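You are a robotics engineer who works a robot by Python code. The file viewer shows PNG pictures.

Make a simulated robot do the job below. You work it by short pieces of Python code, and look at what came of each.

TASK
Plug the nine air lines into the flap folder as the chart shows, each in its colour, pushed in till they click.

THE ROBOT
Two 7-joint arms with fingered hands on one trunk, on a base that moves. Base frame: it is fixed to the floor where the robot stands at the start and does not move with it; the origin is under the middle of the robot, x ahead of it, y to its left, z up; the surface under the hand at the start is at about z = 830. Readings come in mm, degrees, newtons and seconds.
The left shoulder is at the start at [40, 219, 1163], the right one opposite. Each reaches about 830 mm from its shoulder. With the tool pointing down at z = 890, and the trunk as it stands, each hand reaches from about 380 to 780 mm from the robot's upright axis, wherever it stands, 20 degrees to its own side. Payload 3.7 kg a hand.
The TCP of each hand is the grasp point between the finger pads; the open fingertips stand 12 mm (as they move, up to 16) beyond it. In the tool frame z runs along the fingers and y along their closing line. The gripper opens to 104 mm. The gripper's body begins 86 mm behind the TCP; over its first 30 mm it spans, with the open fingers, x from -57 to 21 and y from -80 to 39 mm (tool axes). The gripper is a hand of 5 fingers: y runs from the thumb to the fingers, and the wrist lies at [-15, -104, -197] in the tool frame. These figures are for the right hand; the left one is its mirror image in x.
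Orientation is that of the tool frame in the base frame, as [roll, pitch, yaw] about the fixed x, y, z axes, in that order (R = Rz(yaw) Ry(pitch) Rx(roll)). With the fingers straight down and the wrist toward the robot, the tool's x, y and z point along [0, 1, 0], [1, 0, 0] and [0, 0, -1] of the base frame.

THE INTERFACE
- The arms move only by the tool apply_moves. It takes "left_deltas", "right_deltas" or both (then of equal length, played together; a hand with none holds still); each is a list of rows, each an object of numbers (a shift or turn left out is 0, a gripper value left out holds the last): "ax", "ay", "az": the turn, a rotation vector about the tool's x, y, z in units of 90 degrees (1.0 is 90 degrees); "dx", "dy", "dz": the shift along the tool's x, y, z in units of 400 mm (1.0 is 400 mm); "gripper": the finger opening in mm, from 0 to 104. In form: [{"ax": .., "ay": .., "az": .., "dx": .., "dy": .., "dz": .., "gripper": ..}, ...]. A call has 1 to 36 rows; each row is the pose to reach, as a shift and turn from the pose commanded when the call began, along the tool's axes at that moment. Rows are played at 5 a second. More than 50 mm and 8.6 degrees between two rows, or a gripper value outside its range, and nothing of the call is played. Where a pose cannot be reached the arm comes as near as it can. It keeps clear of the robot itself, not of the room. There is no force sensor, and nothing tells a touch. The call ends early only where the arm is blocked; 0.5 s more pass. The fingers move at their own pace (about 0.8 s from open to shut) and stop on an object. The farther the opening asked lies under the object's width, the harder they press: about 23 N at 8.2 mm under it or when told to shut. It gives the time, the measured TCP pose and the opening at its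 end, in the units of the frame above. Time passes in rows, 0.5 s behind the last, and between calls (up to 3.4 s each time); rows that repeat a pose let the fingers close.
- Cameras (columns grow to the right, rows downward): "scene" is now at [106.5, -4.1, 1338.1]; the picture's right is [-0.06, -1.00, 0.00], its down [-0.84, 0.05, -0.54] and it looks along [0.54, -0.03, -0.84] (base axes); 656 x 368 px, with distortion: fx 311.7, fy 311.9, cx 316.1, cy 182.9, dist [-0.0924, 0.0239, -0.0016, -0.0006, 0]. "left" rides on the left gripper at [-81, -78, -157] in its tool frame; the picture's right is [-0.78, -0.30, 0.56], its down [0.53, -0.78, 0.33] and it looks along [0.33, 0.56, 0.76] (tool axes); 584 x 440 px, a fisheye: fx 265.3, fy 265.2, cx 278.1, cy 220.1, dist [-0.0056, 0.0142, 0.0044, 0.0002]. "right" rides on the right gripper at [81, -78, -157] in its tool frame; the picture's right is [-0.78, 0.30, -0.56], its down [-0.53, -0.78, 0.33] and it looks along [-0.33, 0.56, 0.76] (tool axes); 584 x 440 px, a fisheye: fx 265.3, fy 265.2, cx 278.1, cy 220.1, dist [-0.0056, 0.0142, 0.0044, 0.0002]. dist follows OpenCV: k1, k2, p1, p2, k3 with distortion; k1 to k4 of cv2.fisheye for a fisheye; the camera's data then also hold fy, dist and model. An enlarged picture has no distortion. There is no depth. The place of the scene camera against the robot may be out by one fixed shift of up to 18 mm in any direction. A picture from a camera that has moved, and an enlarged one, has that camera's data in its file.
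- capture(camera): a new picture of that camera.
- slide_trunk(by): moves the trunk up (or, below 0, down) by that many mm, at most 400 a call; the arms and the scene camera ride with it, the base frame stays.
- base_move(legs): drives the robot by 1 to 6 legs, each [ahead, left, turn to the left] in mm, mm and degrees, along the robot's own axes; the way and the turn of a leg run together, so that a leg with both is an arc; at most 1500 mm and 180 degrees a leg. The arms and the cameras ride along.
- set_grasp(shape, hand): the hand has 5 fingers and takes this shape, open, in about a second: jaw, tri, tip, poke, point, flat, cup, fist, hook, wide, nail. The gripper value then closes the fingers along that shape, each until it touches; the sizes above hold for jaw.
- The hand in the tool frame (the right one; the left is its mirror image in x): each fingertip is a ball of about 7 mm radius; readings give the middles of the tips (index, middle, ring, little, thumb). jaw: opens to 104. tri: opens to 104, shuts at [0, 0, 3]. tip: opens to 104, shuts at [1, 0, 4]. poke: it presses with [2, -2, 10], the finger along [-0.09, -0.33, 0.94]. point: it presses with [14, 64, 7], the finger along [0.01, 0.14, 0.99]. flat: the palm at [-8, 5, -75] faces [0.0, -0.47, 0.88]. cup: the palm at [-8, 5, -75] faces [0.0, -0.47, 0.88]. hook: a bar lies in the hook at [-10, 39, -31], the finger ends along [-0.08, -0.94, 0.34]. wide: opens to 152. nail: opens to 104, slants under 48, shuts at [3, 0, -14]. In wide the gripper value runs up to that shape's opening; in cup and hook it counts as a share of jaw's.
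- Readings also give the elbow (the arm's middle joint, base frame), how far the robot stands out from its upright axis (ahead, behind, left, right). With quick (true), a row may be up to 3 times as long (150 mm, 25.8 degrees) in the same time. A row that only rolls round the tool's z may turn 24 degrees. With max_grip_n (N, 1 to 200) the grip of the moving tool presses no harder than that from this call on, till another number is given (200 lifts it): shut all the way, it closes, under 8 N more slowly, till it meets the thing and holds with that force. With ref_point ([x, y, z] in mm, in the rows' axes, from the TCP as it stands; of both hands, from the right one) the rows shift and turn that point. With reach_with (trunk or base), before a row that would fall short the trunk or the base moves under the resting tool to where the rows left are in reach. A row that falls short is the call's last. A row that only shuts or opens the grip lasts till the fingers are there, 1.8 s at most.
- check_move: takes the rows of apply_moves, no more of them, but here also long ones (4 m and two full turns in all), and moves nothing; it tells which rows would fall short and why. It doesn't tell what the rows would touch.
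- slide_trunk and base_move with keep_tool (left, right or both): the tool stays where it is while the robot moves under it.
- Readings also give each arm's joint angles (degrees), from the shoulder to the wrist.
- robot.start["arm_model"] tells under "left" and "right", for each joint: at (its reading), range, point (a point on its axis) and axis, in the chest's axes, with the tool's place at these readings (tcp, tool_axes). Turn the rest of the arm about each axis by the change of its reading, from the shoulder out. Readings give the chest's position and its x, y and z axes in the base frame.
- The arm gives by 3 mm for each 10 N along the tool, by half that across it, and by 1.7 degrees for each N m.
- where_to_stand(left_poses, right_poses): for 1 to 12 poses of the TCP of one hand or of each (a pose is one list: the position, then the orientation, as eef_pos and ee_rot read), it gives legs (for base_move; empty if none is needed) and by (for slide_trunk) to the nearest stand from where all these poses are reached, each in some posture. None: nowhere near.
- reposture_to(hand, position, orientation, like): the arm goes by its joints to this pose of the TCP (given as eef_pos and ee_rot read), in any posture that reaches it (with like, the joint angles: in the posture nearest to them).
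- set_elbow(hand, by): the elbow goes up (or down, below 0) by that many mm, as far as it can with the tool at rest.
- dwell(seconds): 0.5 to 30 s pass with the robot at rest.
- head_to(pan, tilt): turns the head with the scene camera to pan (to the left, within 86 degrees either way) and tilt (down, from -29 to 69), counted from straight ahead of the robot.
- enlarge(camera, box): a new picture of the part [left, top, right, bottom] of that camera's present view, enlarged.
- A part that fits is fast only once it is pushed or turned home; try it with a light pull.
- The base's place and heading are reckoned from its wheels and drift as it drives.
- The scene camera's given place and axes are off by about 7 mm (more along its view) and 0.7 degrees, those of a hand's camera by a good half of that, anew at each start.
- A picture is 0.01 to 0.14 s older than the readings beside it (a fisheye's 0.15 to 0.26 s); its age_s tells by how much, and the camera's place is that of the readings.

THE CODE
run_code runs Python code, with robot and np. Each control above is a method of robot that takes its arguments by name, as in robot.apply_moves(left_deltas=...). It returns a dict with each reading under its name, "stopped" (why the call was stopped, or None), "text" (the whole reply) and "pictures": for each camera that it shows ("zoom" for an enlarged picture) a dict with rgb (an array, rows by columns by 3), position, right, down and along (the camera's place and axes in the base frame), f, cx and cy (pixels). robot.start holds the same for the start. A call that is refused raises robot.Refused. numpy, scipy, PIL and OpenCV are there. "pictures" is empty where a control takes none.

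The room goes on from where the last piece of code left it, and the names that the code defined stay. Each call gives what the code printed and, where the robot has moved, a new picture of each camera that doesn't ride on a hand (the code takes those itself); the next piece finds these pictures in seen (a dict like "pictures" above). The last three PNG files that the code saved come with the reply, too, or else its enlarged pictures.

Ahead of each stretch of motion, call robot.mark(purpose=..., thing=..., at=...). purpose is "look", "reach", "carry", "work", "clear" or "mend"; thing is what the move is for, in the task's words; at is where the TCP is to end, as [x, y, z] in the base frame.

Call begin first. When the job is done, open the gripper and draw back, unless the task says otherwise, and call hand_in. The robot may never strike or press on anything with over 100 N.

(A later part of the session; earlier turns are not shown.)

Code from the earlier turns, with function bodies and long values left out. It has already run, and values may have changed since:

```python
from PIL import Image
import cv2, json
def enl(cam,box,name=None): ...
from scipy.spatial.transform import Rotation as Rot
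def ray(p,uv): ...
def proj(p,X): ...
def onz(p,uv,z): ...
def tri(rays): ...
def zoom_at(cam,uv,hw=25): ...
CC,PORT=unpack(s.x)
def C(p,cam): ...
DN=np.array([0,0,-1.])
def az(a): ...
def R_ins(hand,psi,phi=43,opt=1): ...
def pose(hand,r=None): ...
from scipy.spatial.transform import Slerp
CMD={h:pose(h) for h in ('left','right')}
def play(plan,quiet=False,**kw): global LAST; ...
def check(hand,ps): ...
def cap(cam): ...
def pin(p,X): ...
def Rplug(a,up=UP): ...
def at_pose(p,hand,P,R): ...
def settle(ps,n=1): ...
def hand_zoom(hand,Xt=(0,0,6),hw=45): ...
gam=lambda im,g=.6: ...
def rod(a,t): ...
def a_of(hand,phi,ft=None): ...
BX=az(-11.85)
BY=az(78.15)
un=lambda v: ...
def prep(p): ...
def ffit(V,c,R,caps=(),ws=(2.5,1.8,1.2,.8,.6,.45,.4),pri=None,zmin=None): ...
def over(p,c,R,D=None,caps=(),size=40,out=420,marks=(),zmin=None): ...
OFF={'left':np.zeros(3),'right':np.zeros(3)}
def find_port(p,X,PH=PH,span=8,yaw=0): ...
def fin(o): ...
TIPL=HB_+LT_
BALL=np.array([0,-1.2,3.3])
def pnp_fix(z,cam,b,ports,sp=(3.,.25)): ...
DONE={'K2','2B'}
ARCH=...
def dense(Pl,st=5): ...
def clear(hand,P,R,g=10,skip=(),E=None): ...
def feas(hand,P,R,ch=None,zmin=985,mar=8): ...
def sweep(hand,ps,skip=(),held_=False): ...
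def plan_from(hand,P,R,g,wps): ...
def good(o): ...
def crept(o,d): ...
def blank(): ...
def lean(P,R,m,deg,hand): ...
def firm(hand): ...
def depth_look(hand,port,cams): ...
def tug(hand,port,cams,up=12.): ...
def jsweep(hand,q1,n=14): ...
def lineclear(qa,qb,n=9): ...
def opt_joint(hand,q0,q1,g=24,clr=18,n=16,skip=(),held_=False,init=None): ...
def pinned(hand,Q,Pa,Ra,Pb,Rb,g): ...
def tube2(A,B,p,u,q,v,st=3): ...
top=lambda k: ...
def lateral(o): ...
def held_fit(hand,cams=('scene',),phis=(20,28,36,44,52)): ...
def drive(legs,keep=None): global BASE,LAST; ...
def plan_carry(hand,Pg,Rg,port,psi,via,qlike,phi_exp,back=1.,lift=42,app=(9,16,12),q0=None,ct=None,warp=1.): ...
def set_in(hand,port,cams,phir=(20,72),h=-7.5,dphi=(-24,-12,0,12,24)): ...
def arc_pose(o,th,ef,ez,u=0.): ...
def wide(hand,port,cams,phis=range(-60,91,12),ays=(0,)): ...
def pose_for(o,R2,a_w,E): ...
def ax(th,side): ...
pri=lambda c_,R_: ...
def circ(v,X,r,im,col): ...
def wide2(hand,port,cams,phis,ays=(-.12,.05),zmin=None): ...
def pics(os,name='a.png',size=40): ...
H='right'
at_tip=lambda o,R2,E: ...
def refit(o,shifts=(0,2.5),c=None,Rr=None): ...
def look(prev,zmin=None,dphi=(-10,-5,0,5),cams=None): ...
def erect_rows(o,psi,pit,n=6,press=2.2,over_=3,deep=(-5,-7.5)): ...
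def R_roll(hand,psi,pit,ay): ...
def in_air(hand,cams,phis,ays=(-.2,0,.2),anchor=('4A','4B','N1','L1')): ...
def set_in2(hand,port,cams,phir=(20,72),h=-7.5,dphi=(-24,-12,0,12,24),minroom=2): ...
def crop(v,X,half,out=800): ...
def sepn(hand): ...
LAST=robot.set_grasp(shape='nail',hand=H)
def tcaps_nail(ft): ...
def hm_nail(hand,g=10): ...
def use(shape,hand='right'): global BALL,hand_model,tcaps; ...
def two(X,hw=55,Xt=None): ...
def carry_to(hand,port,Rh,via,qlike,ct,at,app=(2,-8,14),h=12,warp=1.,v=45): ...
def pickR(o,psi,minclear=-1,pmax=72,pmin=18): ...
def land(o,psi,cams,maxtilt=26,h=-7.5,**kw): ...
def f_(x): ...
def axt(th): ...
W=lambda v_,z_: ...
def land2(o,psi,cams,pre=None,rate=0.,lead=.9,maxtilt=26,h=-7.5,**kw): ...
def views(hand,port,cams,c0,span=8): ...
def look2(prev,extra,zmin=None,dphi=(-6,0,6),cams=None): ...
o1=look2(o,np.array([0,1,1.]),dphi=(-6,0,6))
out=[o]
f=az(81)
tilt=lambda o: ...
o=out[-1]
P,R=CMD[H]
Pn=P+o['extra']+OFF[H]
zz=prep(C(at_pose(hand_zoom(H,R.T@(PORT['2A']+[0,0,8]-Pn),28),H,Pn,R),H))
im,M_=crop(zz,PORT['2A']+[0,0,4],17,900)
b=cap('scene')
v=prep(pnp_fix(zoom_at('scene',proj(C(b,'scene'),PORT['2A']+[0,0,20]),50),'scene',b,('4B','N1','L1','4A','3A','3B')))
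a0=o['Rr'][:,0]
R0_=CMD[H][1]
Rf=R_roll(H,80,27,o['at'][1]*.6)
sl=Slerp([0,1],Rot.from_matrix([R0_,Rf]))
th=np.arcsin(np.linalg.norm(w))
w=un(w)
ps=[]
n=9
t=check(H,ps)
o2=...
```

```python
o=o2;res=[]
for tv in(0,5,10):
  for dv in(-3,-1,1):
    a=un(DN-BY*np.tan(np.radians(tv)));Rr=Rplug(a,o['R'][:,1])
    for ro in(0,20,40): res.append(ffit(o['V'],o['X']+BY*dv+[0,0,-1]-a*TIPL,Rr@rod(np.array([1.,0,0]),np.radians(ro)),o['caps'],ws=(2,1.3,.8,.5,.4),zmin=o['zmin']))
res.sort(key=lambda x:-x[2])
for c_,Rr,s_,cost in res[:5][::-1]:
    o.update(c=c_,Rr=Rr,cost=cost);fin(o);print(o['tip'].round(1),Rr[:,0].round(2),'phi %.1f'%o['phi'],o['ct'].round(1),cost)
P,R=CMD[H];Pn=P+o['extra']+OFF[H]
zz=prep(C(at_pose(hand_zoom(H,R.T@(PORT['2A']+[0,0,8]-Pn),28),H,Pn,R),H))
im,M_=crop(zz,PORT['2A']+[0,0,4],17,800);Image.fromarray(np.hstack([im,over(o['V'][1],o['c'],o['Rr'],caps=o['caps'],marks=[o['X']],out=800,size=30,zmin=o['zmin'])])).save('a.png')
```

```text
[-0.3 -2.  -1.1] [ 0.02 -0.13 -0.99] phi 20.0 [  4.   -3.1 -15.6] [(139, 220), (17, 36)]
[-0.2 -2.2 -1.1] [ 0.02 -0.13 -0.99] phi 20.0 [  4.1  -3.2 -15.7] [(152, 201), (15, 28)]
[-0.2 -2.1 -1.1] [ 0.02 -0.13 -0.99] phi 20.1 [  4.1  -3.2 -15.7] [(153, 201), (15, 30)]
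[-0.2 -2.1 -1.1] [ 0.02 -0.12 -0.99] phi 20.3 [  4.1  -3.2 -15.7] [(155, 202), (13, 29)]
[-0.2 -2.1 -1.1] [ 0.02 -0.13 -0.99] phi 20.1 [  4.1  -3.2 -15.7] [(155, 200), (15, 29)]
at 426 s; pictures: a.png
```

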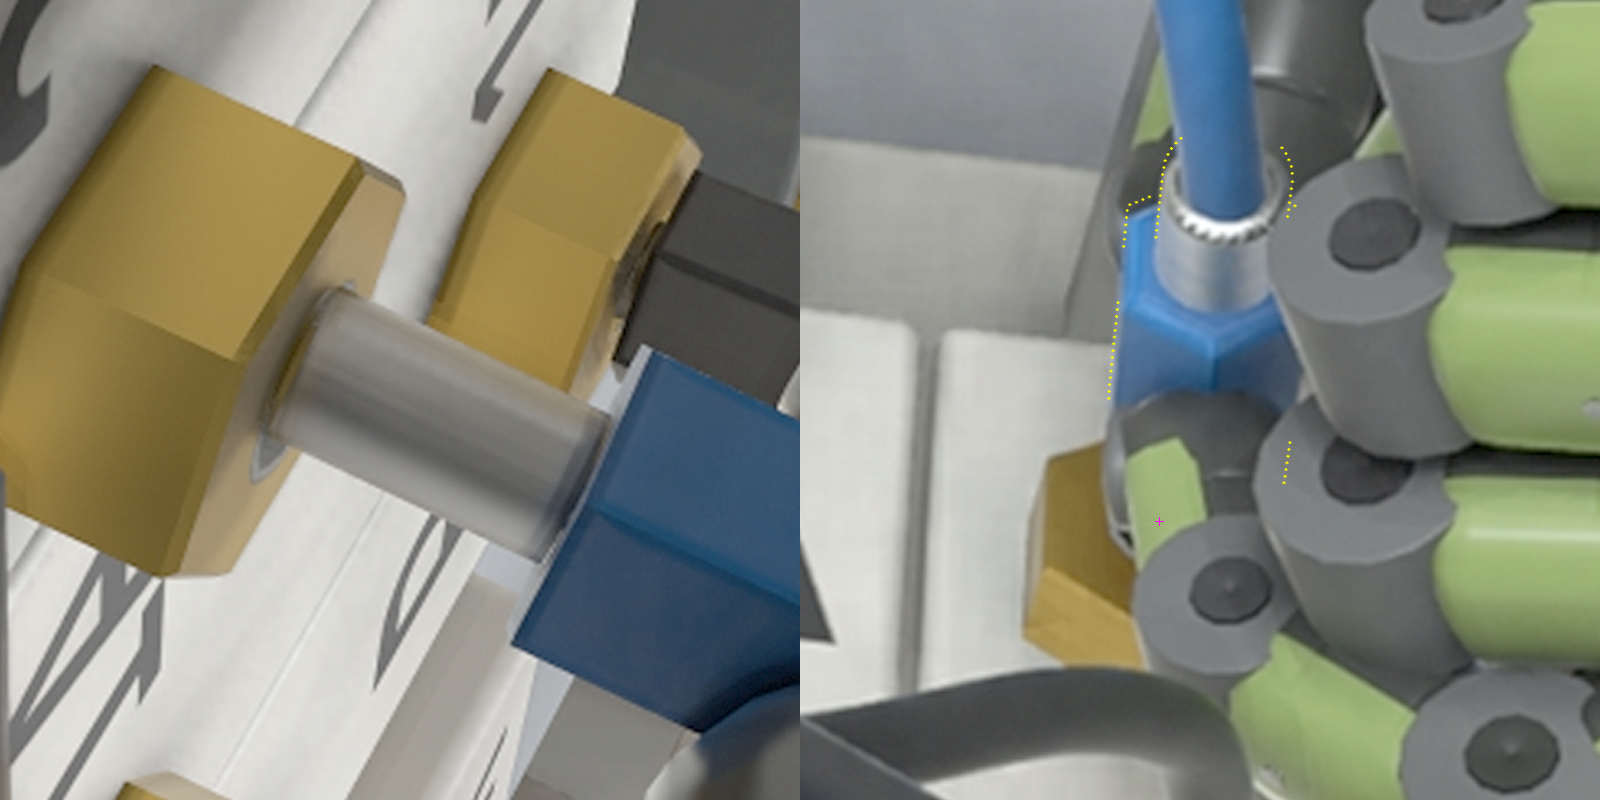

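```python
P,R=CMD[H];robot.mark(purpose='work',thing='blue air line plug into port 2A',at=list(P+[0,8,-4]))
ps=[(P,R,0),(P+[0,3,4],R,0),(P+[.8,8,7],R,0),(P+[1.4,11,7],R,0)]
play({H:ps},max_grip_n=200);o2=look(o,dphi=(-20,-14,-8,0));out=[o2]
if tilt(o2)<33 and np.linalg.norm(o2['tip'][:2])<9 and good(o2):
    a=o2['Rr'][:,0];fh=un(-a*[1,1,0]);E0=fh*.5-BX*.4;al_=lambda z_:E0+a*(z_/a[2])
    if tilt(o2)<12: E0=fh*.3
    ps=[at_tip(o2,R,al_(2.9))]*2+[at_tip(o2,R,al_(z_)) for z_ in(.5,-2,-4.5,-6.5)]
    play({H:ps});e=pose(H)[0]-CMD[H][0]-[1.8,-.3,1.2];print('give',e.round(1));o3=look2(o2,e*.8,zmin=PORT['2A'][2],dphi=(-8,-4,0,4,8));out.append(o3)
pics(out,size=30)
Pn=CMD[H][0]+out[-1].get('extra',0)+OFF[H];zz=prep(C(at_pose(hand_zoom(H,R.T@(PORT['2A']+[0,0,8]-Pn),28),H,Pn,R),H));Image.fromarray(crop(zz,PORT['2A']+[0,0,4],17,700)[0]).save('b.png')
```

```text
right t 427.6 pos [556.3 -36.5 910.2] err [ 2.86 -0.72  0.77] rot err 0.37 gap 6.5 q [  42.   44.  -43.   85.  122.  -95. -164.] elbow [343.5, -331.1, 1008.0] chest z 1174.9
t 427.6 tip [-3.2 -1.2  4.5] tilt 21.9 phi 5.1 axis [-0.1  -0.36 -0.93] ct [  5.9  -3.2 -16.2] [(197, 257), (24, 32)] [0.55 0.3 ] [-1.6 -0.3  0.6] [  3.   10.  -13.2   3.9 -14.2 -14.6]
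right t 430.8 pos [557.7 -36.4 902.2] err [2.   0.08 3.82] rot err 0.22 gap 6.8 q [  42.   43.  -44.   83.  122.  -95. -165.] elbow [345.4, -326.9, 1008.6] chest z 1174.4
give [0.2 0.4 2.6]
t 430.8 tip [-0.4 -3.5 -0.8] tilt 29.9 phi -3.0 axis [-0.1  -0.49 -0.87] ct [  4.6  -2.7 -15.5] [(167, 221), (20, 36)] [0.35 0.3 ] [-1.   0.1  1.8] [  3.4   9.9 -13.8   2.3 -13.2 -16.4]
at 431 s; pictures: scene, a.png, b.png
```

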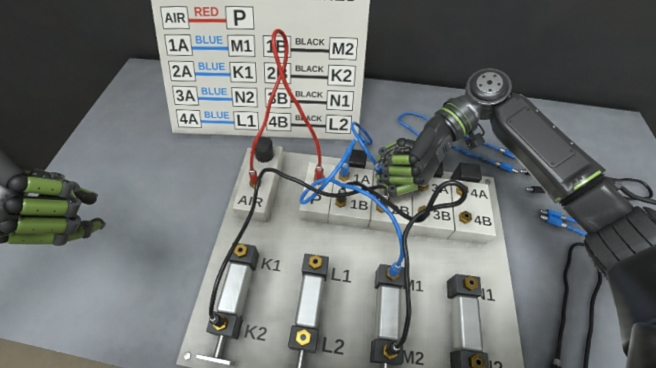

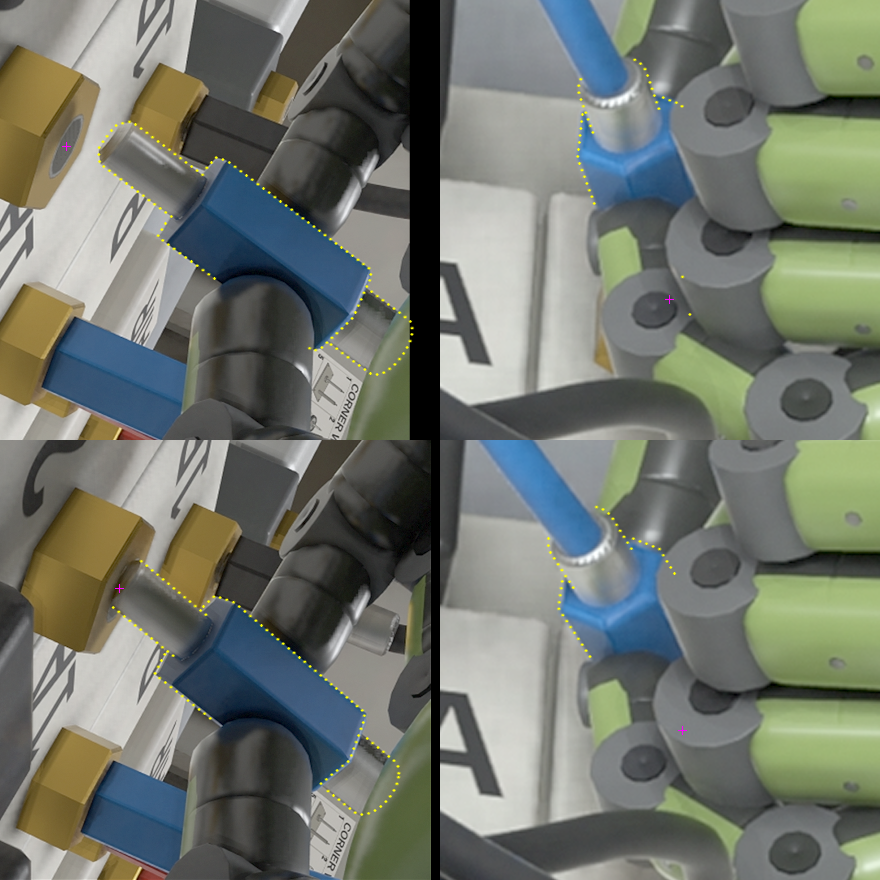

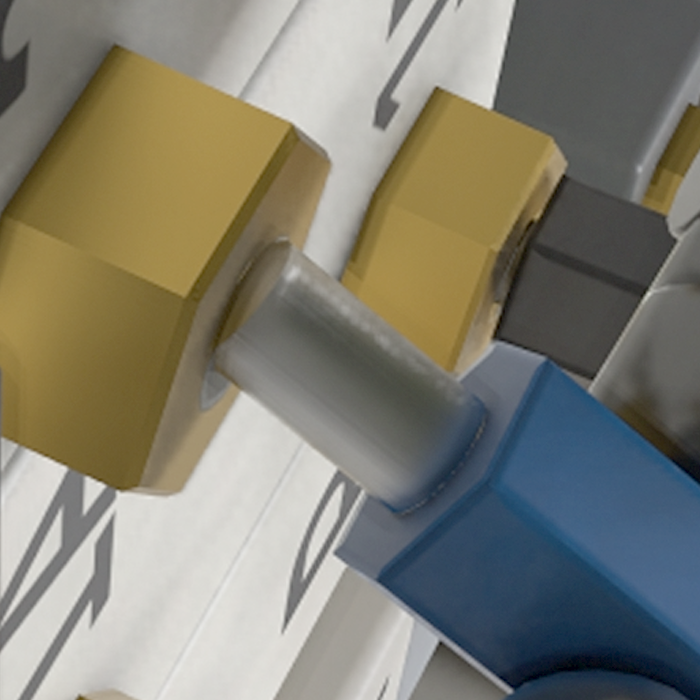

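```python
o3=look2(out[-1],out[-1]['extra'],zmin=PORT['2A'][2],dphi=(-4,0,4));R=CMD[H][1]
ou=dict(o3);ou['sh']=np.array([-1.55,-.3,.55]);ou['at']=un(a_of(H,o3['phi']-.5)+[0,.035,0]);ou['ct']=o3['ct']+ou['at']*1.3+[0,-.3,-.3]
a=R@ou['at'];fh=un(-a*[1,1,0]);E0=fh*1.1-BX*.2+[0,0,1.4]
ps=[at_tip(ou,R,E) for E in(-fh*3.2+[0,0,0],-fh*1+[0,0,3.2],E0-a*2.2+fh*.2,E0-a*.3,E0+a*2.5,E0+a*5.5,E0+a*8.5)]
print(np.array([p[0] for p in ps]).round(1),CMD[H][0].round(1))
play({H:ps});e=pose(H)[0]-CMD[H][0]-[1.8,-.3,1.2];print('give',e.round(1));o4=look2(o3,e*.8,zmin=PORT['2A'][2],dphi=(-8,-4,0,4,8));pics([o4],size=30)
def tipview(o,name='b.png'):
    hand=o['hand'];R=CMD[hand][1];Pn=CMD[hand][0]+o.get('extra',0)+OFF[hand];zz=prep(C(at_pose(hand_zoom(hand,R.T@(o['X']+[0,0,8]-Pn),28),hand,Pn,R),hand));Image.fromarray(crop(zz,o['X']+[0,0,4],17,700)[0]).save(name)
tipview(o4)
```

```text
t 430.8 tip [-0.4 -3.4 -0.8] tilt 29.7 phi -2.8 axis [-0.1  -0.49 -0.87] ct [  4.6  -2.7 -15.5] [(172, 222), (20, 36)] [0.35 0.3 ] [-1.   0.1  1.8] [  3.4   9.9 -13.8   2.3 -13.2 -16.4]
[[554.8 -34.1 903.3]
 [555.  -31.9 906.5]
 [555.  -28.4 906.6]
 [555.  -29.6 905. ]
 [554.8 -31.  902.5]
 [554.7 -32.5 900. ]
 [554.6 -34.1 897.4]] [555.7 -36.5 898.4]
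right t 432.7 pos [555.8 -32.9 900.1] err [1.19 1.15 2.73] rot err 0.22 gap 6.8 q [  42.   43.  -43.   83.  121.  -95. -165.] elbow [343.1, -324.4, 1007.6] chest z 1174.4
give [-0.6  1.5  1.5]
t 432.7 tip [ 0.  -1.7 -2.6] tilt 28.3 phi -1.1 axis [-0.03 -0.47 -0.88] ct [  4.7  -3.5 -17.3] [(147, 197), (28, 33)] [0.37 0.3 ] [-1.1 -0.1  1.3] [  3.4   9.9 -13.8   0.7 -12.8 -14.9]
at 433 s; pictures: scene, a.png, b.png
```

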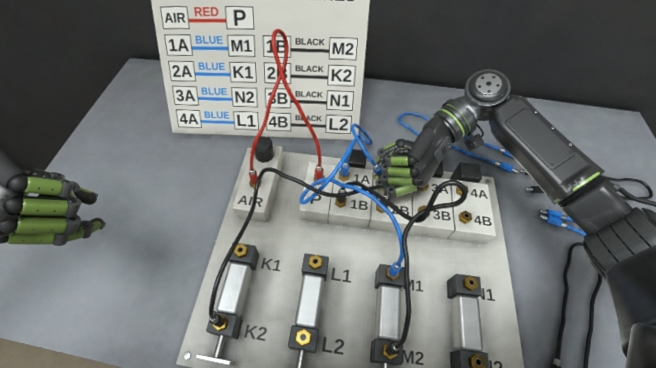

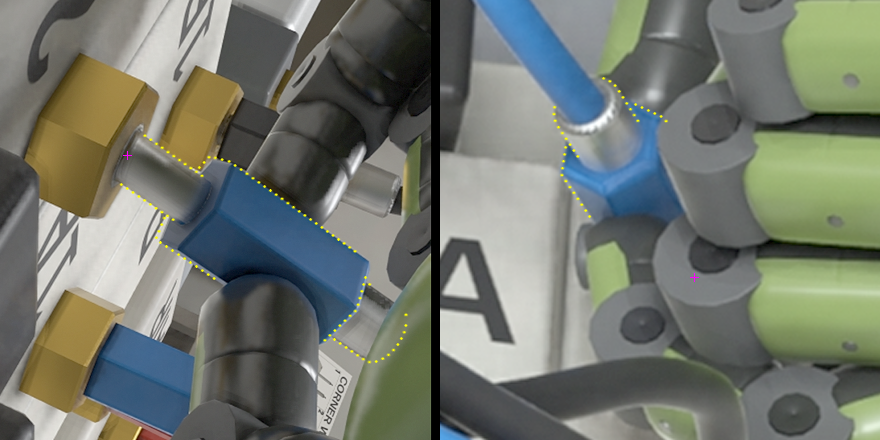

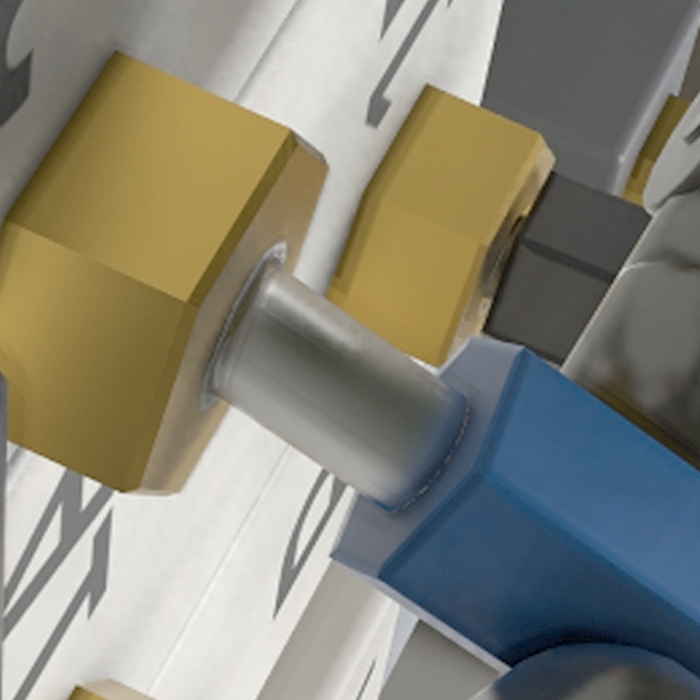

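```python
o=dict(o4);o['sh']=np.array([-1.55,-.3,.55]);a0=o['Rr'][:,0];R0_=CMD[H][1];Rf=R_roll(H,80,28,.02);sl=Slerp([0,1],Rot.from_matrix([R0_,Rf]));w=np.cross(a0,DN);th=np.arcsin(np.linalg.norm(w));w=un(w);ps=[];n=8
for i in range(1,n+1):
    t=i/n;a=rod(w,(th+np.radians(3))*t)@a0;ps.append(pose_for(o,sl(t).as_matrix(),a,np.array([0,-1.2*(1-t),-2.6-4.5*t])+a*4.2))
print(np.array([p[0] for p in ps]).round(1),CMD[H][0].round(1));t=check(H,ps);print(t,[round(clear(H,p[0]+OFF[H],p[1])[0],1) for p in ps])
if 'every row' in t:
    robot.mark(purpose='work',thing='blue air line plug into port 2A',at=list(ps[-1][0]))
    play({H:ps});e=pose(H)[0]-CMD[H][0]-[1.8,-.3,1.2];print('give',e.round(1));o5=look2(o4,e*.8,zmin=PORT['2A'][2],dphi=(10,18,26,32));pics([o5],size=30);tipview(o5)
```

```text
[[554.3 -35.6 895.9]
 [554.1 -37.  896. ]
 [554.  -38.5 896. ]
 [553.8 -40.  895.8]
 [553.7 -41.6 895.6]
 [553.5 -43.1 895.2]
 [553.3 -44.7 894.7]
 [553.2 -46.3 894.2]] [554.6 -34.1 897.4]
every row is in reach
right  [np.float64(10.4), np.float64(10.6), np.float64(10.6), np.float64(10.5), np.float64(10.0), np.float64(9.5), np.float64(9.0), np.float64(8.1)]
right t 434.8 pos [555.5 -43.8 897.2] err [2.32 2.5  3.05] rot err 0.54 gap 6.2 q [  43.   43.  -45.   80.  124.  -97. -165.] elbow [347.9, -324.3, 1004.5] chest z 1174.6
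give [0.5 2.8 1.8]
t 434.8 tip [ 0.1 -1.  -7.8] tilt 5.7 phi 22.7 axis [ 0.02 -0.1  -1.  ] ct [  2.1  -2.5 -16.6] [(118, 153), (17, 24)] [0.3 0.3] [-1.4 -0.3  0.3] [  3.4   9.9 -13.8   1.  -11.3 -15.6]
at 435 s; pictures: scene, a.png, b.png
```

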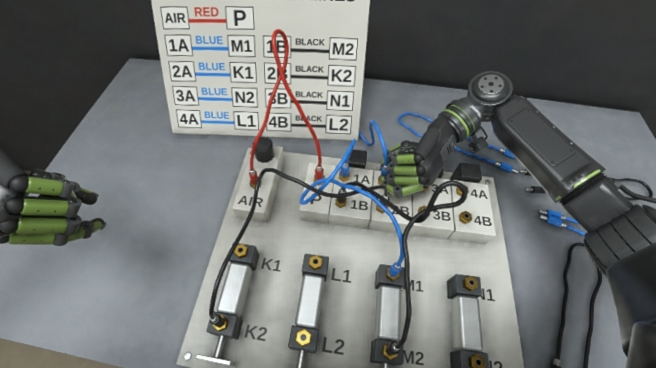

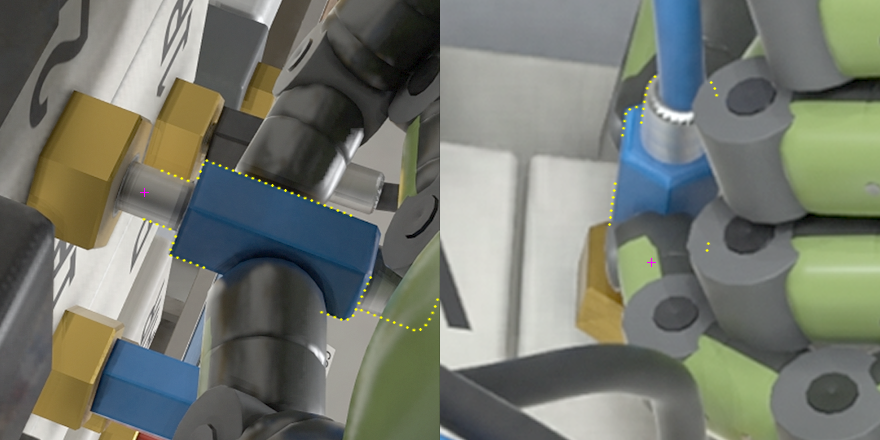

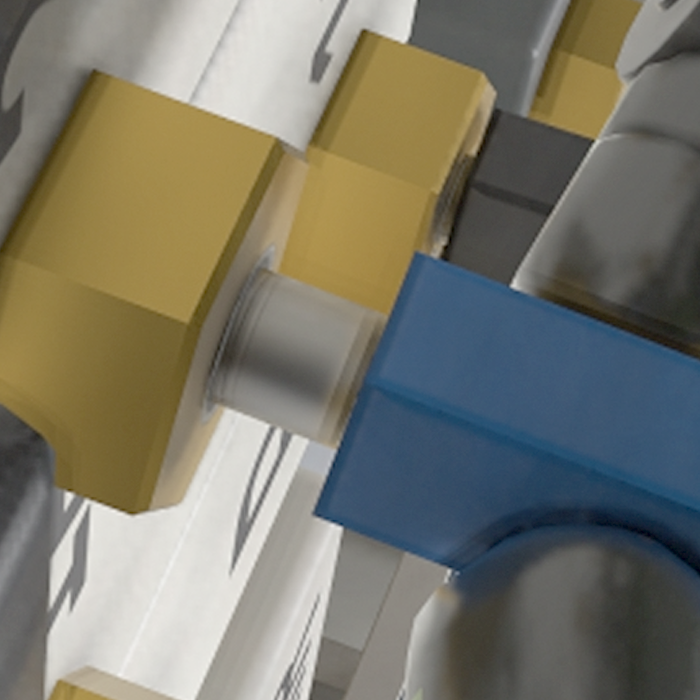

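```python
P,R=CMD[H];ps=[(P+[0,0,-d]-az(80)*d*.12,R,0) for d in(4,8,11.5,14.5)]
print([round(clear(H,p[0]+OFF[H],p[1])[0],1) for p in ps],check(H,ps))
robot.mark(purpose='work',thing='blue air line plug into port 2A',at=list(ps[-1][0]+[0,0,8]))
play({H:ps});e=pose(H)[0]-CMD[H][0]-[1.8,-.3,1.2];print('give',e.round(1),LAST[H+'_fingertips']);o5['extra']=e*.9;tipview(o5,'a.png')
```

```text
[np.float64(4.1), np.float64(0.1), np.float64(-3.4), np.float64(-6.4)] every row is in reach
right 
right t 436.3 pos [554.9 -45.8 889.5] err [2.02 2.21 9.85] rot err 0.54 gap 6.4 q [  42.   42.  -45.   78.  123.  -98. -166.] elbow [347.8, -321.7, 1007.7] chest z 1175.4
give [0.2 2.5 8.6] [[3.4, 9.9, -13.8], [-9.8, -2.1, -58.9], [-25.0, -4.0, -65.6], [-36.0, -6.2, -71.3], [1.0, -11.3, -15.6]]
at 436 s; pictures: scene, a.png
```

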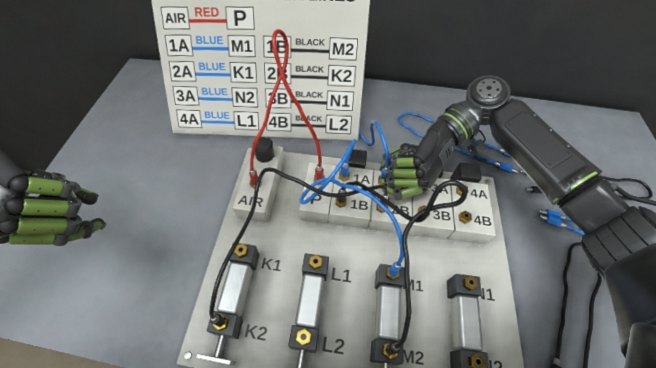

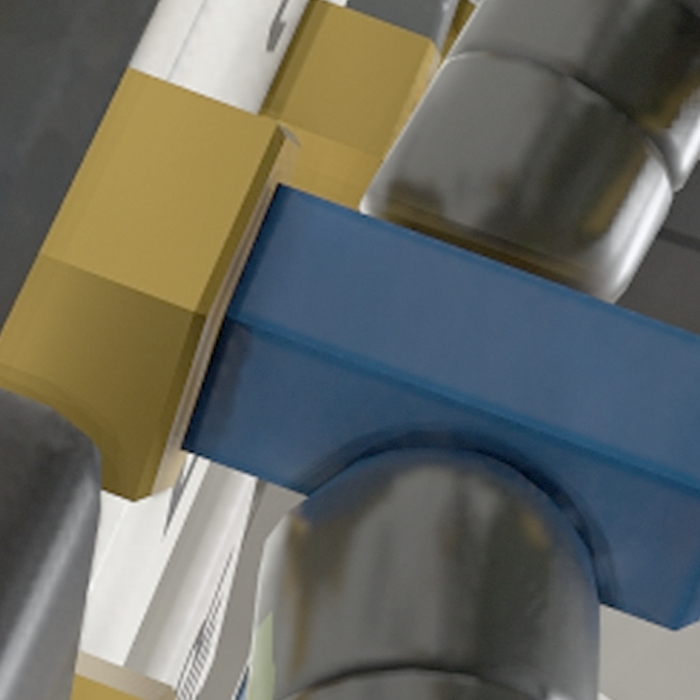

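```python
P,R=CMD[H];play({H:[(P+[0,0,d]+az(80)*d*.2,R,0) for d in(7,13,13)]});e=pose(H)[0]-CMD[H][0]-[1.8,-.3,1.2];print('give',e.round(1),LAST[H+'_fingertips']);o5['extra']=e*.9;tipview(o5,'a.png')
s=cap('scene');Image.fromarray(s['rgb']).resize((1312,736),Image.LANCZOS).save('b.png')
```

```text
right t 437.0 pos [556.3 -44.6 891.5] err [ 2.97  0.85 -1.15] rot err 0.34 gap 6.1 q [  42.   42.  -45.   79.  123.  -97. -165.] elbow [348.1, -324.8, 1004.3] chest z 1175.5
give [ 1.2  1.2 -2.4] [[2.7, 8.9, -13.6], [-9.8, -2.1, -58.9], [-25.0, -4.0, -65.6], [-36.0, -6.2, -71.3], [2.6, -13.0, -14.8]]
at 437 s; pictures: scene, a.png, b.png
```

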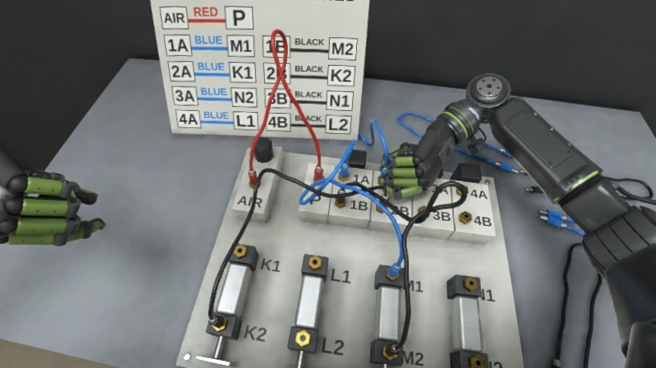

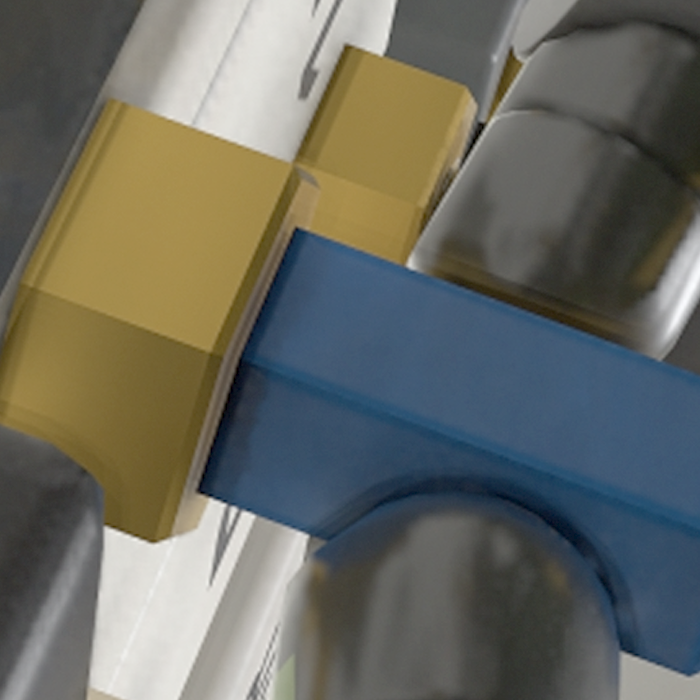

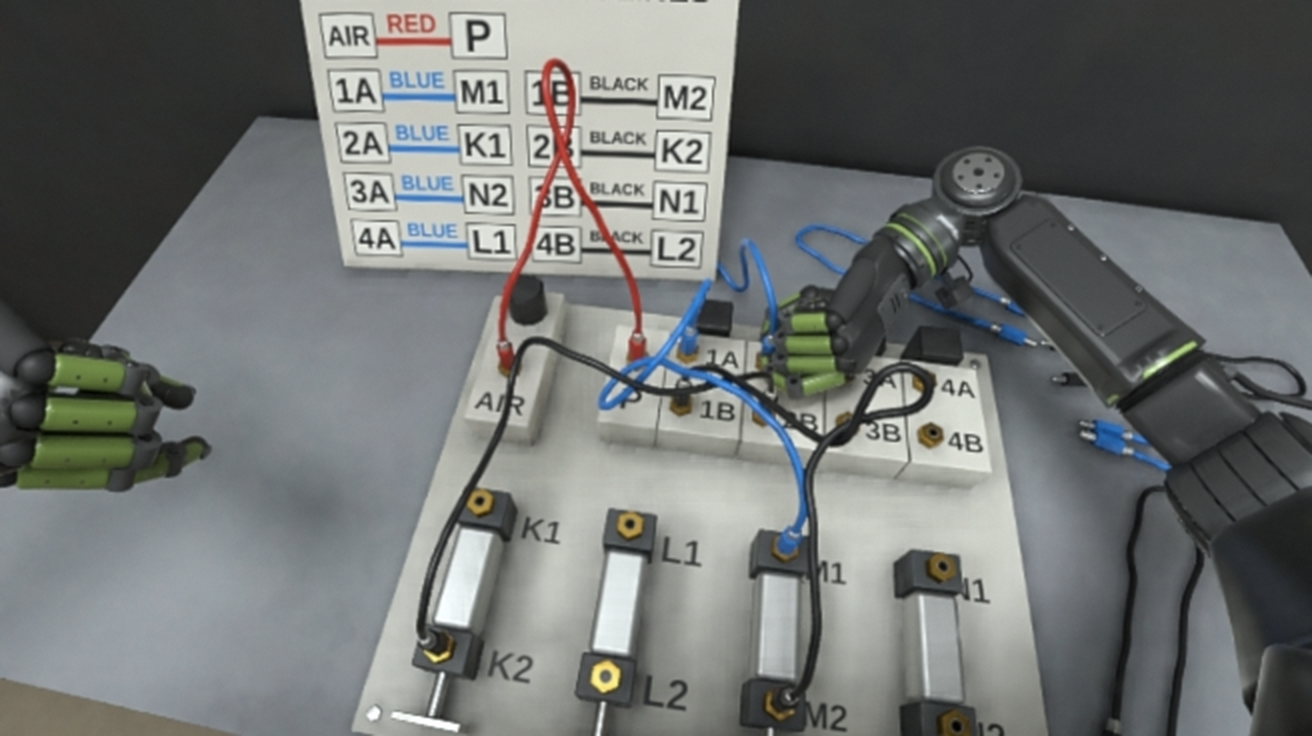

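```python
P,R=CMD[H];f=az(80);P1=P+[0,0,-2.5];DONE.add('2A');R2=R_ins(H,62,38)
ps=[(P1,R,20.),(P1,R,20.)]+plan_from(H,P1,R,20.,[(P1-f*18+[0,0,10],R,20.,20),(P1-f*50+BX*15+[0,0,35],R_ins(H,76,32),22.,35),([600,-170,945],R2,24.)])
t=check(H,ps);print(t);sweep(H,ps,skip=('2A',))
if 'every row' in t:
    robot.mark(purpose='clear',thing='blue air line plug in port 2A',at=list(ps[-1][0]));play({H:ps})
    s=cap('scene');Image.fromarray(s['rgb']).resize((1312,736),Image.LANCZOS).save('a.png');Image.fromarray(cv2.resize(gam(cap(H)['rgb'],.7),(1168,880))).save('b.png')
```

```text
every row is in reach
right 
hard  4 4 11 26 42 51 60
plugs 2 2 10 28 54 87 99
arch  10 10 14 31 58 91 99
tips  32 32 25 33 59 94 99
right t 438.9 pos [ 600.1 -169.4  946.9] err [0.1 0.6 1.9] rot err 0.34 gap 23.9 q [  48.   54.  -40.   74.  126. -100. -154.] elbow [331.8, -370.7, 1057.2] chest z 1174.3
at 439 s; pictures: scene, a.png, b.png
```

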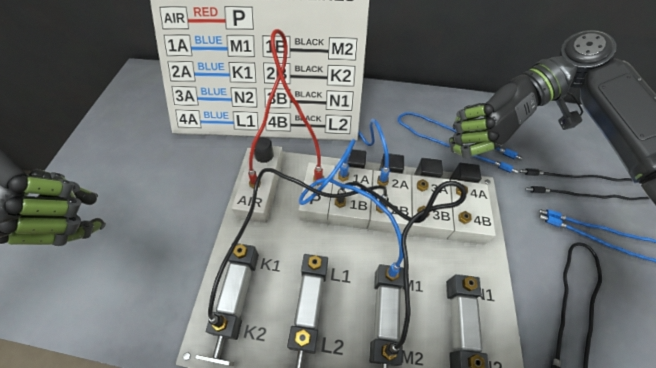

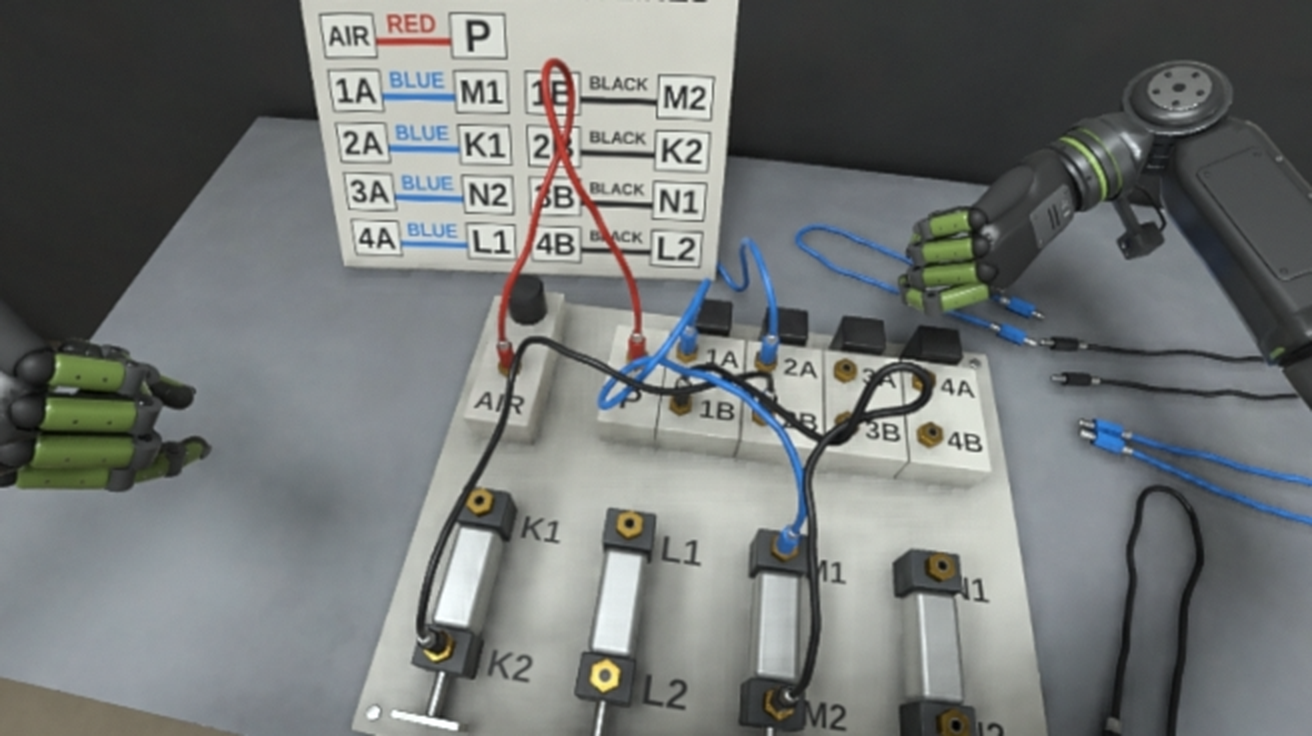

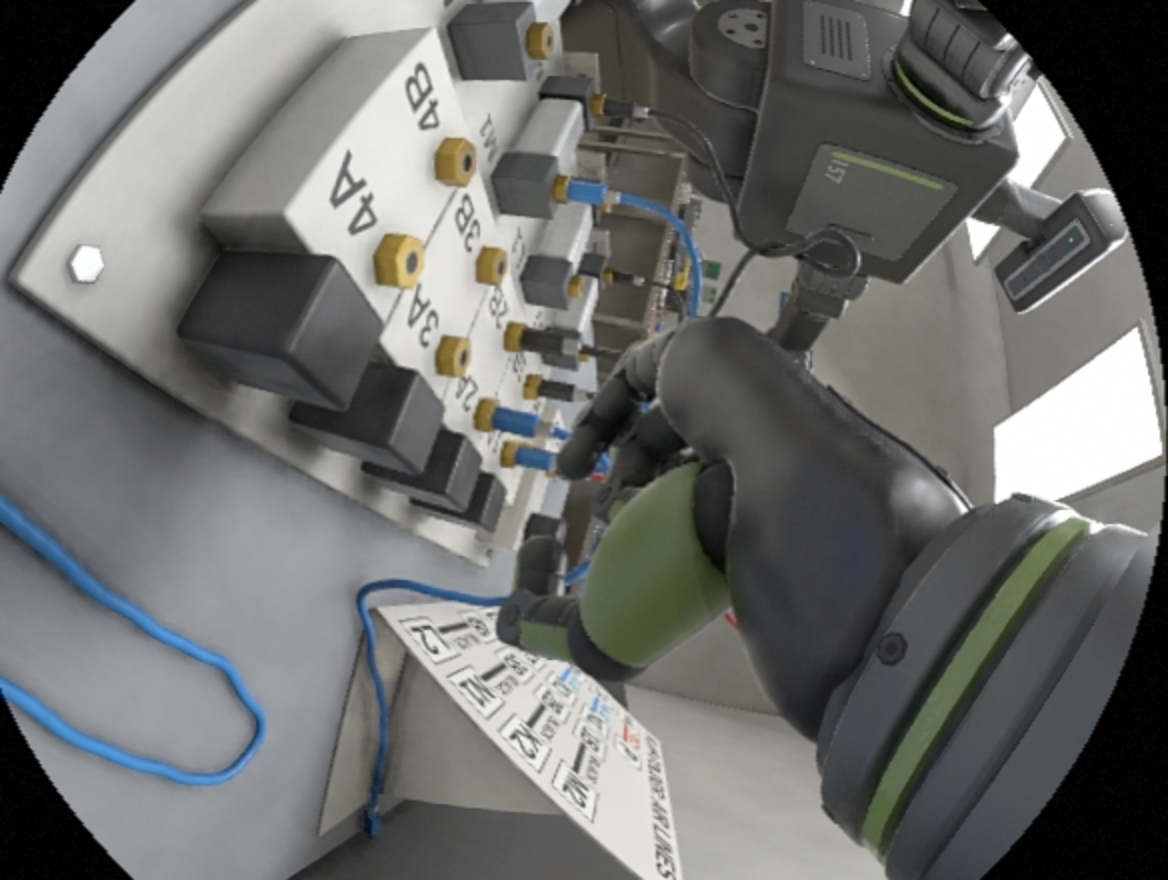

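```python
P,R=CMD[H];hp=C(at_pose(cap(H),H,P+OFF[H],R),H)
for n,u in dict(apex=(362,598),l1=(372,650),l2=(385,720),l3=(380,770),fer=(374,808),plug=(373,826),footR=(320,832),chartc=(378,610),rib=(388,797),rib2=(408,655)).items():
    print(n,onz(hp,np.array(u)/2.,831 if n not in('footR','chartc') else 825).round(0))
z=enl(H,[130,260,290,430]);Image.fromarray(cv2.resize(gam(z['rgb'],.55),None,fx=1.6,fy=1.6,interpolation=cv2.INTER_CUBIC)).save('a.png')
zs=enl('scene',[335,100,425,190]);Image.fromarray(cv2.resize(gam(zs['rgb'],.6),None,fx=1.6,fy=1.6,interpolation=cv2.INTER_CUBIC)).save('b.png');print(z['rgb'].shape,zs['rgb'].shape)
```

```text
apex [684. -66. 831.]
l1 [726. -37. 831.]
l2 [800.  11. 831.]
l3 [855.  20. 831.]
fer [899.  23. 831.]
plug [924.  28. 831.]
footR [880. -58. 825.]
chartc [700. -28. 825.]
rib [902.  51. 831.]
rib2 [746.  30. 831.]
(584, 584, 3) (373, 656, 3)
at 439 s; pictures: a.png, b.png
```

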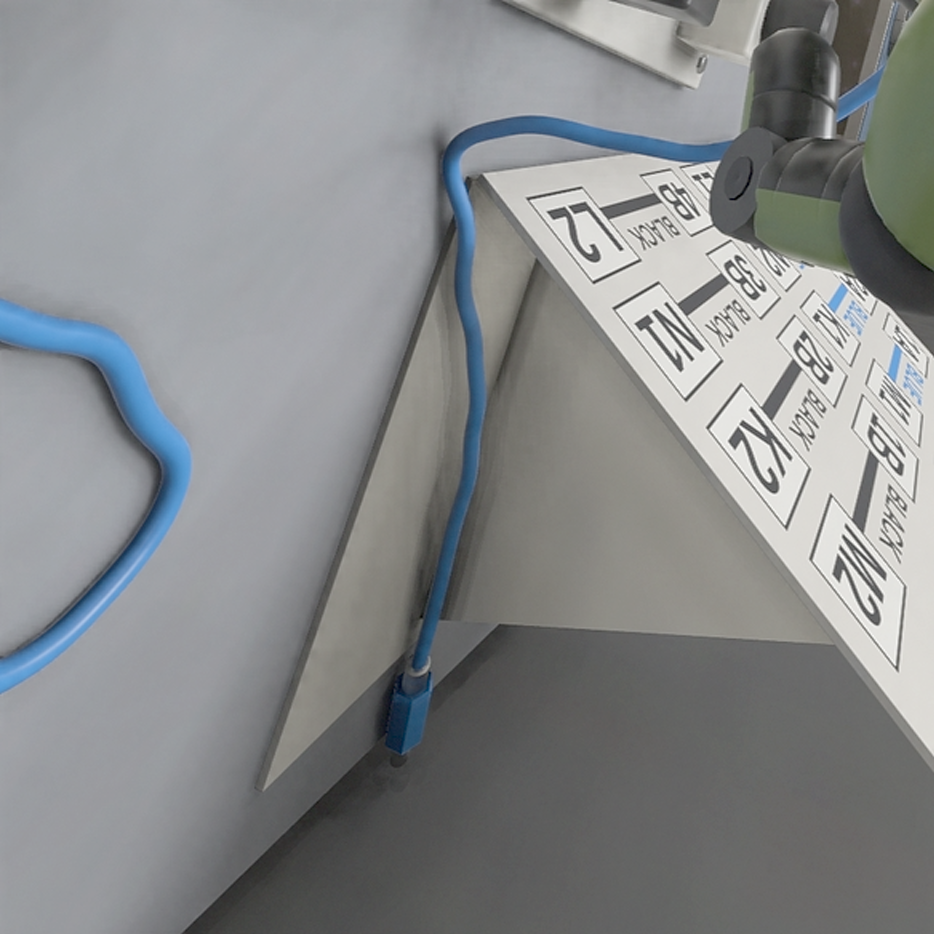

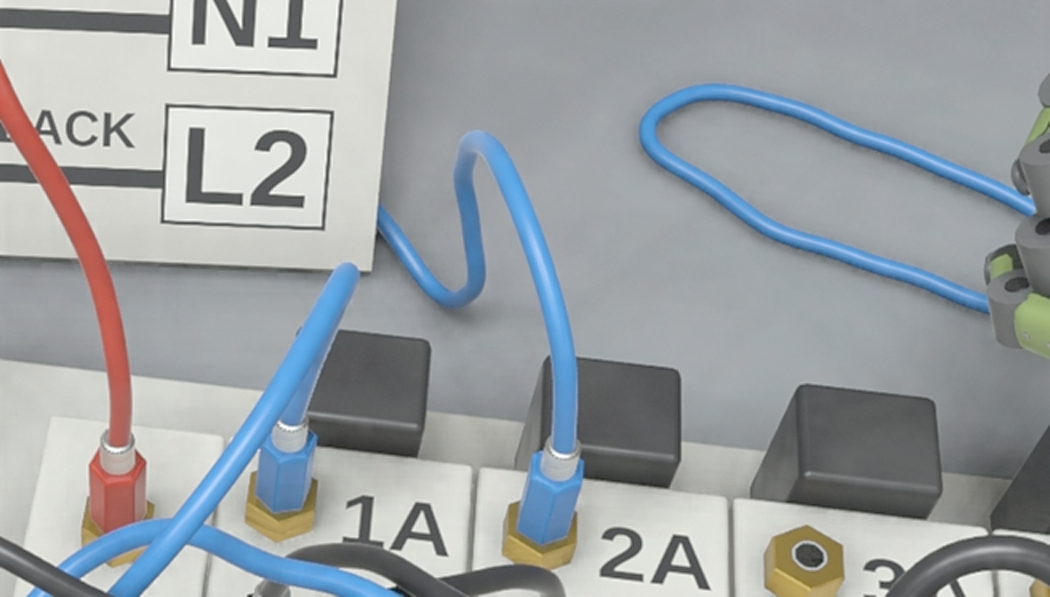

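```python
use('tip')
for k_,v_ in ARCH.items(): print(k_,dense(v_,45).round().astype(int).tolist())
for hand,psis in(('right',range(0,131,15)),('left',range(-120,1,20))):
  for psi in psis:
    row=[]
    for pit in(35,50,65):
        R2=R_ins(hand,psi,pit);Pn=PORT['K1']+[0,0,16]-R2@BALL;c_=clear(hand,Pn,R2);row.append('%d: hard %d plug %d arch %d len %d n %d'%(pit,c_[0],min(c_[1],99),c_[2],c_[3],len(feas(hand,Pn,R2))))
    print(hand,psi,' | '.join(row))
blank()
```

```text
2B [[503, -47, 918], [505, -11, 935], [494, 32, 944], [477, 52, 975], [480, 88, 994], [506, 125, 993], [506, 151, 966], [463, 161, 960], [420, 172, 968], [379, 188, 971], [340, 203, 956]]
1B [[517, 21, 918], [509, 7, 949], [481, 4, 982], [446, -17, 1001], [412, -41, 1017], [410, -76, 1044], [422, -74, 1068], [411, -50, 1032], [384, -33, 1003], [343, -32, 984], [304, -28, 962], [281, -23, 925]]
1A [[571, 10, 921], [571, 7, 965], [549, 11, 1002], [513, 35, 1011], [484, 65, 996], [478, 83, 960], [507, 59, 941], [497, 46, 972], [473, 11, 983], [441, -20, 983], [405, -38, 966], [389, -42, 925]]
right 0 35: hard 19 plug 16 arch -18 len 75 n 6 | 50: hard 22 plug 42 arch -10 len 35 n 8 | 65: hard 24 plug 65 arch 4 len 0 n 15
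right 15 35: hard 19 plug 21 arch -11 len 75 n 0 | 50: hard 22 plug 41 arch -13 len 65 n 9 | 65: hard 24 plug 59 arch -1 len 15 n 12
right 30 35: hard 19 plug 27 arch -9 len 55 n 6 | 50: hard 22 plug 43 arch -9 len 60 n 10 | 65: hard 24 plug 55 arch -4 len 40 n 13
right 45 35: hard 20 plug 18 arch -11 len 150 n 10 | 50: hard 22 plug 46 arch -9 len 55 n 14 | 65: hard 24 plug 53 arch -10 len 45 n 17
right 60 35: hard 20 plug 10 arch -23 len 195 n 13 | 50: hard 23 plug 47 arch -10 len 50 n 15 | 65: hard 24 plug 55 arch -6 len 65 n 16
right 75 35: hard 20 plug 18 arch -24 len 345 n 11 | 50: hard 23 plug 45 arch -19 len 245 n 15 | 65: hard 24 plug 60 arch -10 len 80 n 16
right 90 35: hard 21 plug -7 arch -35 len 375 n 11 | 50: hard 23 plug 26 arch -15 len 190 n 15 | 65: hard 25 plug 69 arch -14 len 135 n 18
right 105 35: hard 20 plug -9 arch -19 len 125 n 13 | 50: hard 23 plug 28 arch -15 len 165 n 15 | 65: hard 25 plug 69 arch -6 len 85 n 17
right 120 35: hard 21 plug 8 arch -15 len 105 n 12 | 50: hard 23 plug 37 arch -8 len 135 n 13 | 65: hard 25 plug 69 arch -8 len 70 n 15
left -120 35: hard 20 plug 61 arch 38 len 0 n 6 | 50: hard 22 plug 65 arch 19 len 0 n 8 | 65: hard 24 plug 72 arch 0 len 0 n 11
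left -100 35: hard 20 plug 64 arch 27 len 0 n 10 | 50: hard 22 plug 62 arch 8 len 0 n 13 | 65: hard 24 plug 61 arch -7 len 25 n 14
left -80 35: hard 19 plug 48 arch 14 len 0 n 11 | 50: hard 22 plug 50 arch 0 len 10 n 13 | 65: hard 24 plug 54 arch -5 len 30 n 14
left -60 35: hard 20 plug 36 arch 0 len 0 n 11 | 50: hard 23 plug 44 arch -5 len 25 n 12 | 65: hard 24 plug 54 arch -8 len 35 n 12
left -40 35: hard 20 plug 22 arch -10 len 40 n 0 | 50: hard 23 plug 41 arch -9 len 50 n 0 | 65: hard 25 plug 59 arch -8 len 60 n 12
left -20 35: hard 20 plug 16 arch -15 len 100 n 0 | 50: hard 23 plug 42 arch -12 len 80 n 0 | 65: hard 25 plug 67 arch -10 len 65 n 0
left 0 35: hard 20 plug 22 arch -16 len 95 n 0 | 50: hard 23 plug 48 arch -7 len 75 n 0 | 65: hard 25 plug 68 arch -8 len 55 n 0
at 439 s; pictures: a.png
```

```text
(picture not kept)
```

```python
pz=C(at_pose(z,H,CMD[H][0]+OFF[H]+[-1.4,-.3,.4],CMD[H][1]),H);b=cap('scene');ps_=pnp_fix(zs,'scene',b,('4B','N1','L1','3A'))
pz,ps_=prep(pz),prep(ps_)
uh=np.array([(725,152),(680,152),(630,143),(580,130),(530,125),(485,130),(460,143),(452,165),(456,192),(465,225)])/1.6
us=np.array([(500,165),(480,142),(466,160),(464,195),(472,235),(476,270),(470,293),(455,298),(432,285),(405,250),(385,218)])/1.6
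D=ray(pz,uh)
for d in D:
    best=None
    for u in dense(np.c_[us,np.zeros(len(us))],1)[:,:2]:
        X,e=tri([(pz['position'],d),(ps_['position'],ray(ps_,u))])
        if best is None or e[0]<best[1]: best=(X,e[0],u*1.6)
    print(best[0].round(0),round(best[1],1),best[2].round())
blank()
```

```text
scene tied to ['4B', 'N1', 'L1', '3A'] [-0.29 -0.04 -0.17 -0.   -0.04 -0.02]
[657. -59. 917.] 0.1 [498. 163.]
[663. -52. 901.] 0.1 [464. 187.]
[670. -34. 877.] 0.1 [391. 228.]
[664. -60. 868.] 0.0 [474. 256.]
[669. -52. 848.] 0.0 [438. 288.]
[673. -61. 837.] 0.4 [456. 298.]
[679. -62. 830.] 0.2 [456. 298.]
[684. -69. 833.] 0.0 [473. 280.]
[698. -51. 828.] 0.0 [413. 261.]
[710. -45. 831.] 0.1 [392. 229.]
at 439 s; pictures: a.png
```

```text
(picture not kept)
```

```python
XT=np.array([665.5,-60.5,858.]);ARCH['2A']=np.array([[554,-58,921],[558,-59,950],[580,-62,975],[610,-63,975],[640,-62,948],[657,-59,917]],float)
for psi in(40,55,70):
  for pit in(40,50,60):
    R2=R_ins(H,psi,pit);Pn=XT-R2@(BALL-[0,0,2.5]);sol=[s_ for s_ in feas(H,Pn,R2,zmin=985,mar=4) if s_[0][5]<0 and s_[0][6]<0 and s_[0][4]>0]
    print(psi,pit,np.round(clear(H,Pn,R2,24),0),len(sol),sol[0][0].round() if sol else '')
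blank()
```

```text
40 40 [-7. 29. -2. 25.] 5 [  49.   47.  -58.   79.  121.  -61. -141.]
40 50 [  0.  33. -12.  65.] 7 [  55.   44.  -61.   77.  115.  -67. -130.]
40 60 [ -1.  40. -12.  60.] 8 [  60.   40.  -63.   72.  111.  -74. -121.]
55 40 [-10.  39.  -1.   5.] 6 [  55.   40.  -60.   64.  124.  -79. -154.]
55 50 [ -4.  41. -12.  55.] 8 [  59.   37.  -62.   63.  118.  -83. -144.]
55 60 [ 3. 45. -9. 60.] 10 [  63.   33.  -64.   59.  112.  -88. -136.]
70 40 [-7. 46.  3.  0.] 4 [  62.   30.  -62.   45.  121.  -98. -168.]
70 50 [-6. 46. -9. 45.] 7 [  64.   28.  -63.   46.  115.  -99. -159.]
70 60 [-2. 46. -6. 55.] 8 [  67.   25.  -65.   45.  109. -101. -152.]
at 439 s; pictures: a.png
```

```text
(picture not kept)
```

```python
XT=np.array([664.5,-59.5,868.]);best=[]
for psi in(45,55,65):
  for pit in(40,46):
    for ay in(-.2,0,.2):
      R2=R_roll(H,psi,pit,ay);Pn=XT-R2@(BALL-[0,0,2.5]);sol=[s_ for s_ in feas(H,Pn,R2,zmin=985,mar=4) if s_[0][5]<0 and s_[0][6]<0 and s_[0][4]>0]
      print(psi,pit,ay,np.round(clear(H,Pn,R2,22),0),len(sol),R2[2,1].round(2))
blank()
```

```text
45 40 -0.2 [  2.  40. -12.  30.] 5 0.2
45 40 0 [ 3. 33. -6. 50.] 6 0.0
45 40 0.2 [-2. 25. -2. 40.] 7 -0.2
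45 46 -0.2 [11. 43. -5. 40.] 6 0.2
45 46 0 [  6.  34. -11.  55.] 6 -0.0
45 46 0.2 [  2.  24. -12.  75.] 7 -0.2
55 40 -0.2 [  4.  44. -11.  25.] 7 0.2
55 40 0 [-3. 39. -6. 40.] 6 0.0
55 40 0.2 [-7. 33.  1.  0.] 6 -0.2
55 46 -0.2 [ 8. 46. -7. 35.] 8 0.2
55 46 0 [ 1. 40. -9. 45.] 8 0.0
55 46 0.2 [-3. 33. -7. 65.] 7 -0.2
65 40 -0.2 [ 5. 48. -7. 25.] 5 0.2
65 40 0 [-3. 42. -2. 30.] 7 0.0
65 40 0.2 [-13.  39.   3.   0.] 6 -0.2
65 46 -0.2 [ 8. 49. -8. 30.] 7 0.2
65 46 0 [ -0.  43. -10.  40.] 8 0.0
65 46 0.2 [-9. 38. -4. 30.] 7 -0.2
at 439 s; pictures: a.png
```

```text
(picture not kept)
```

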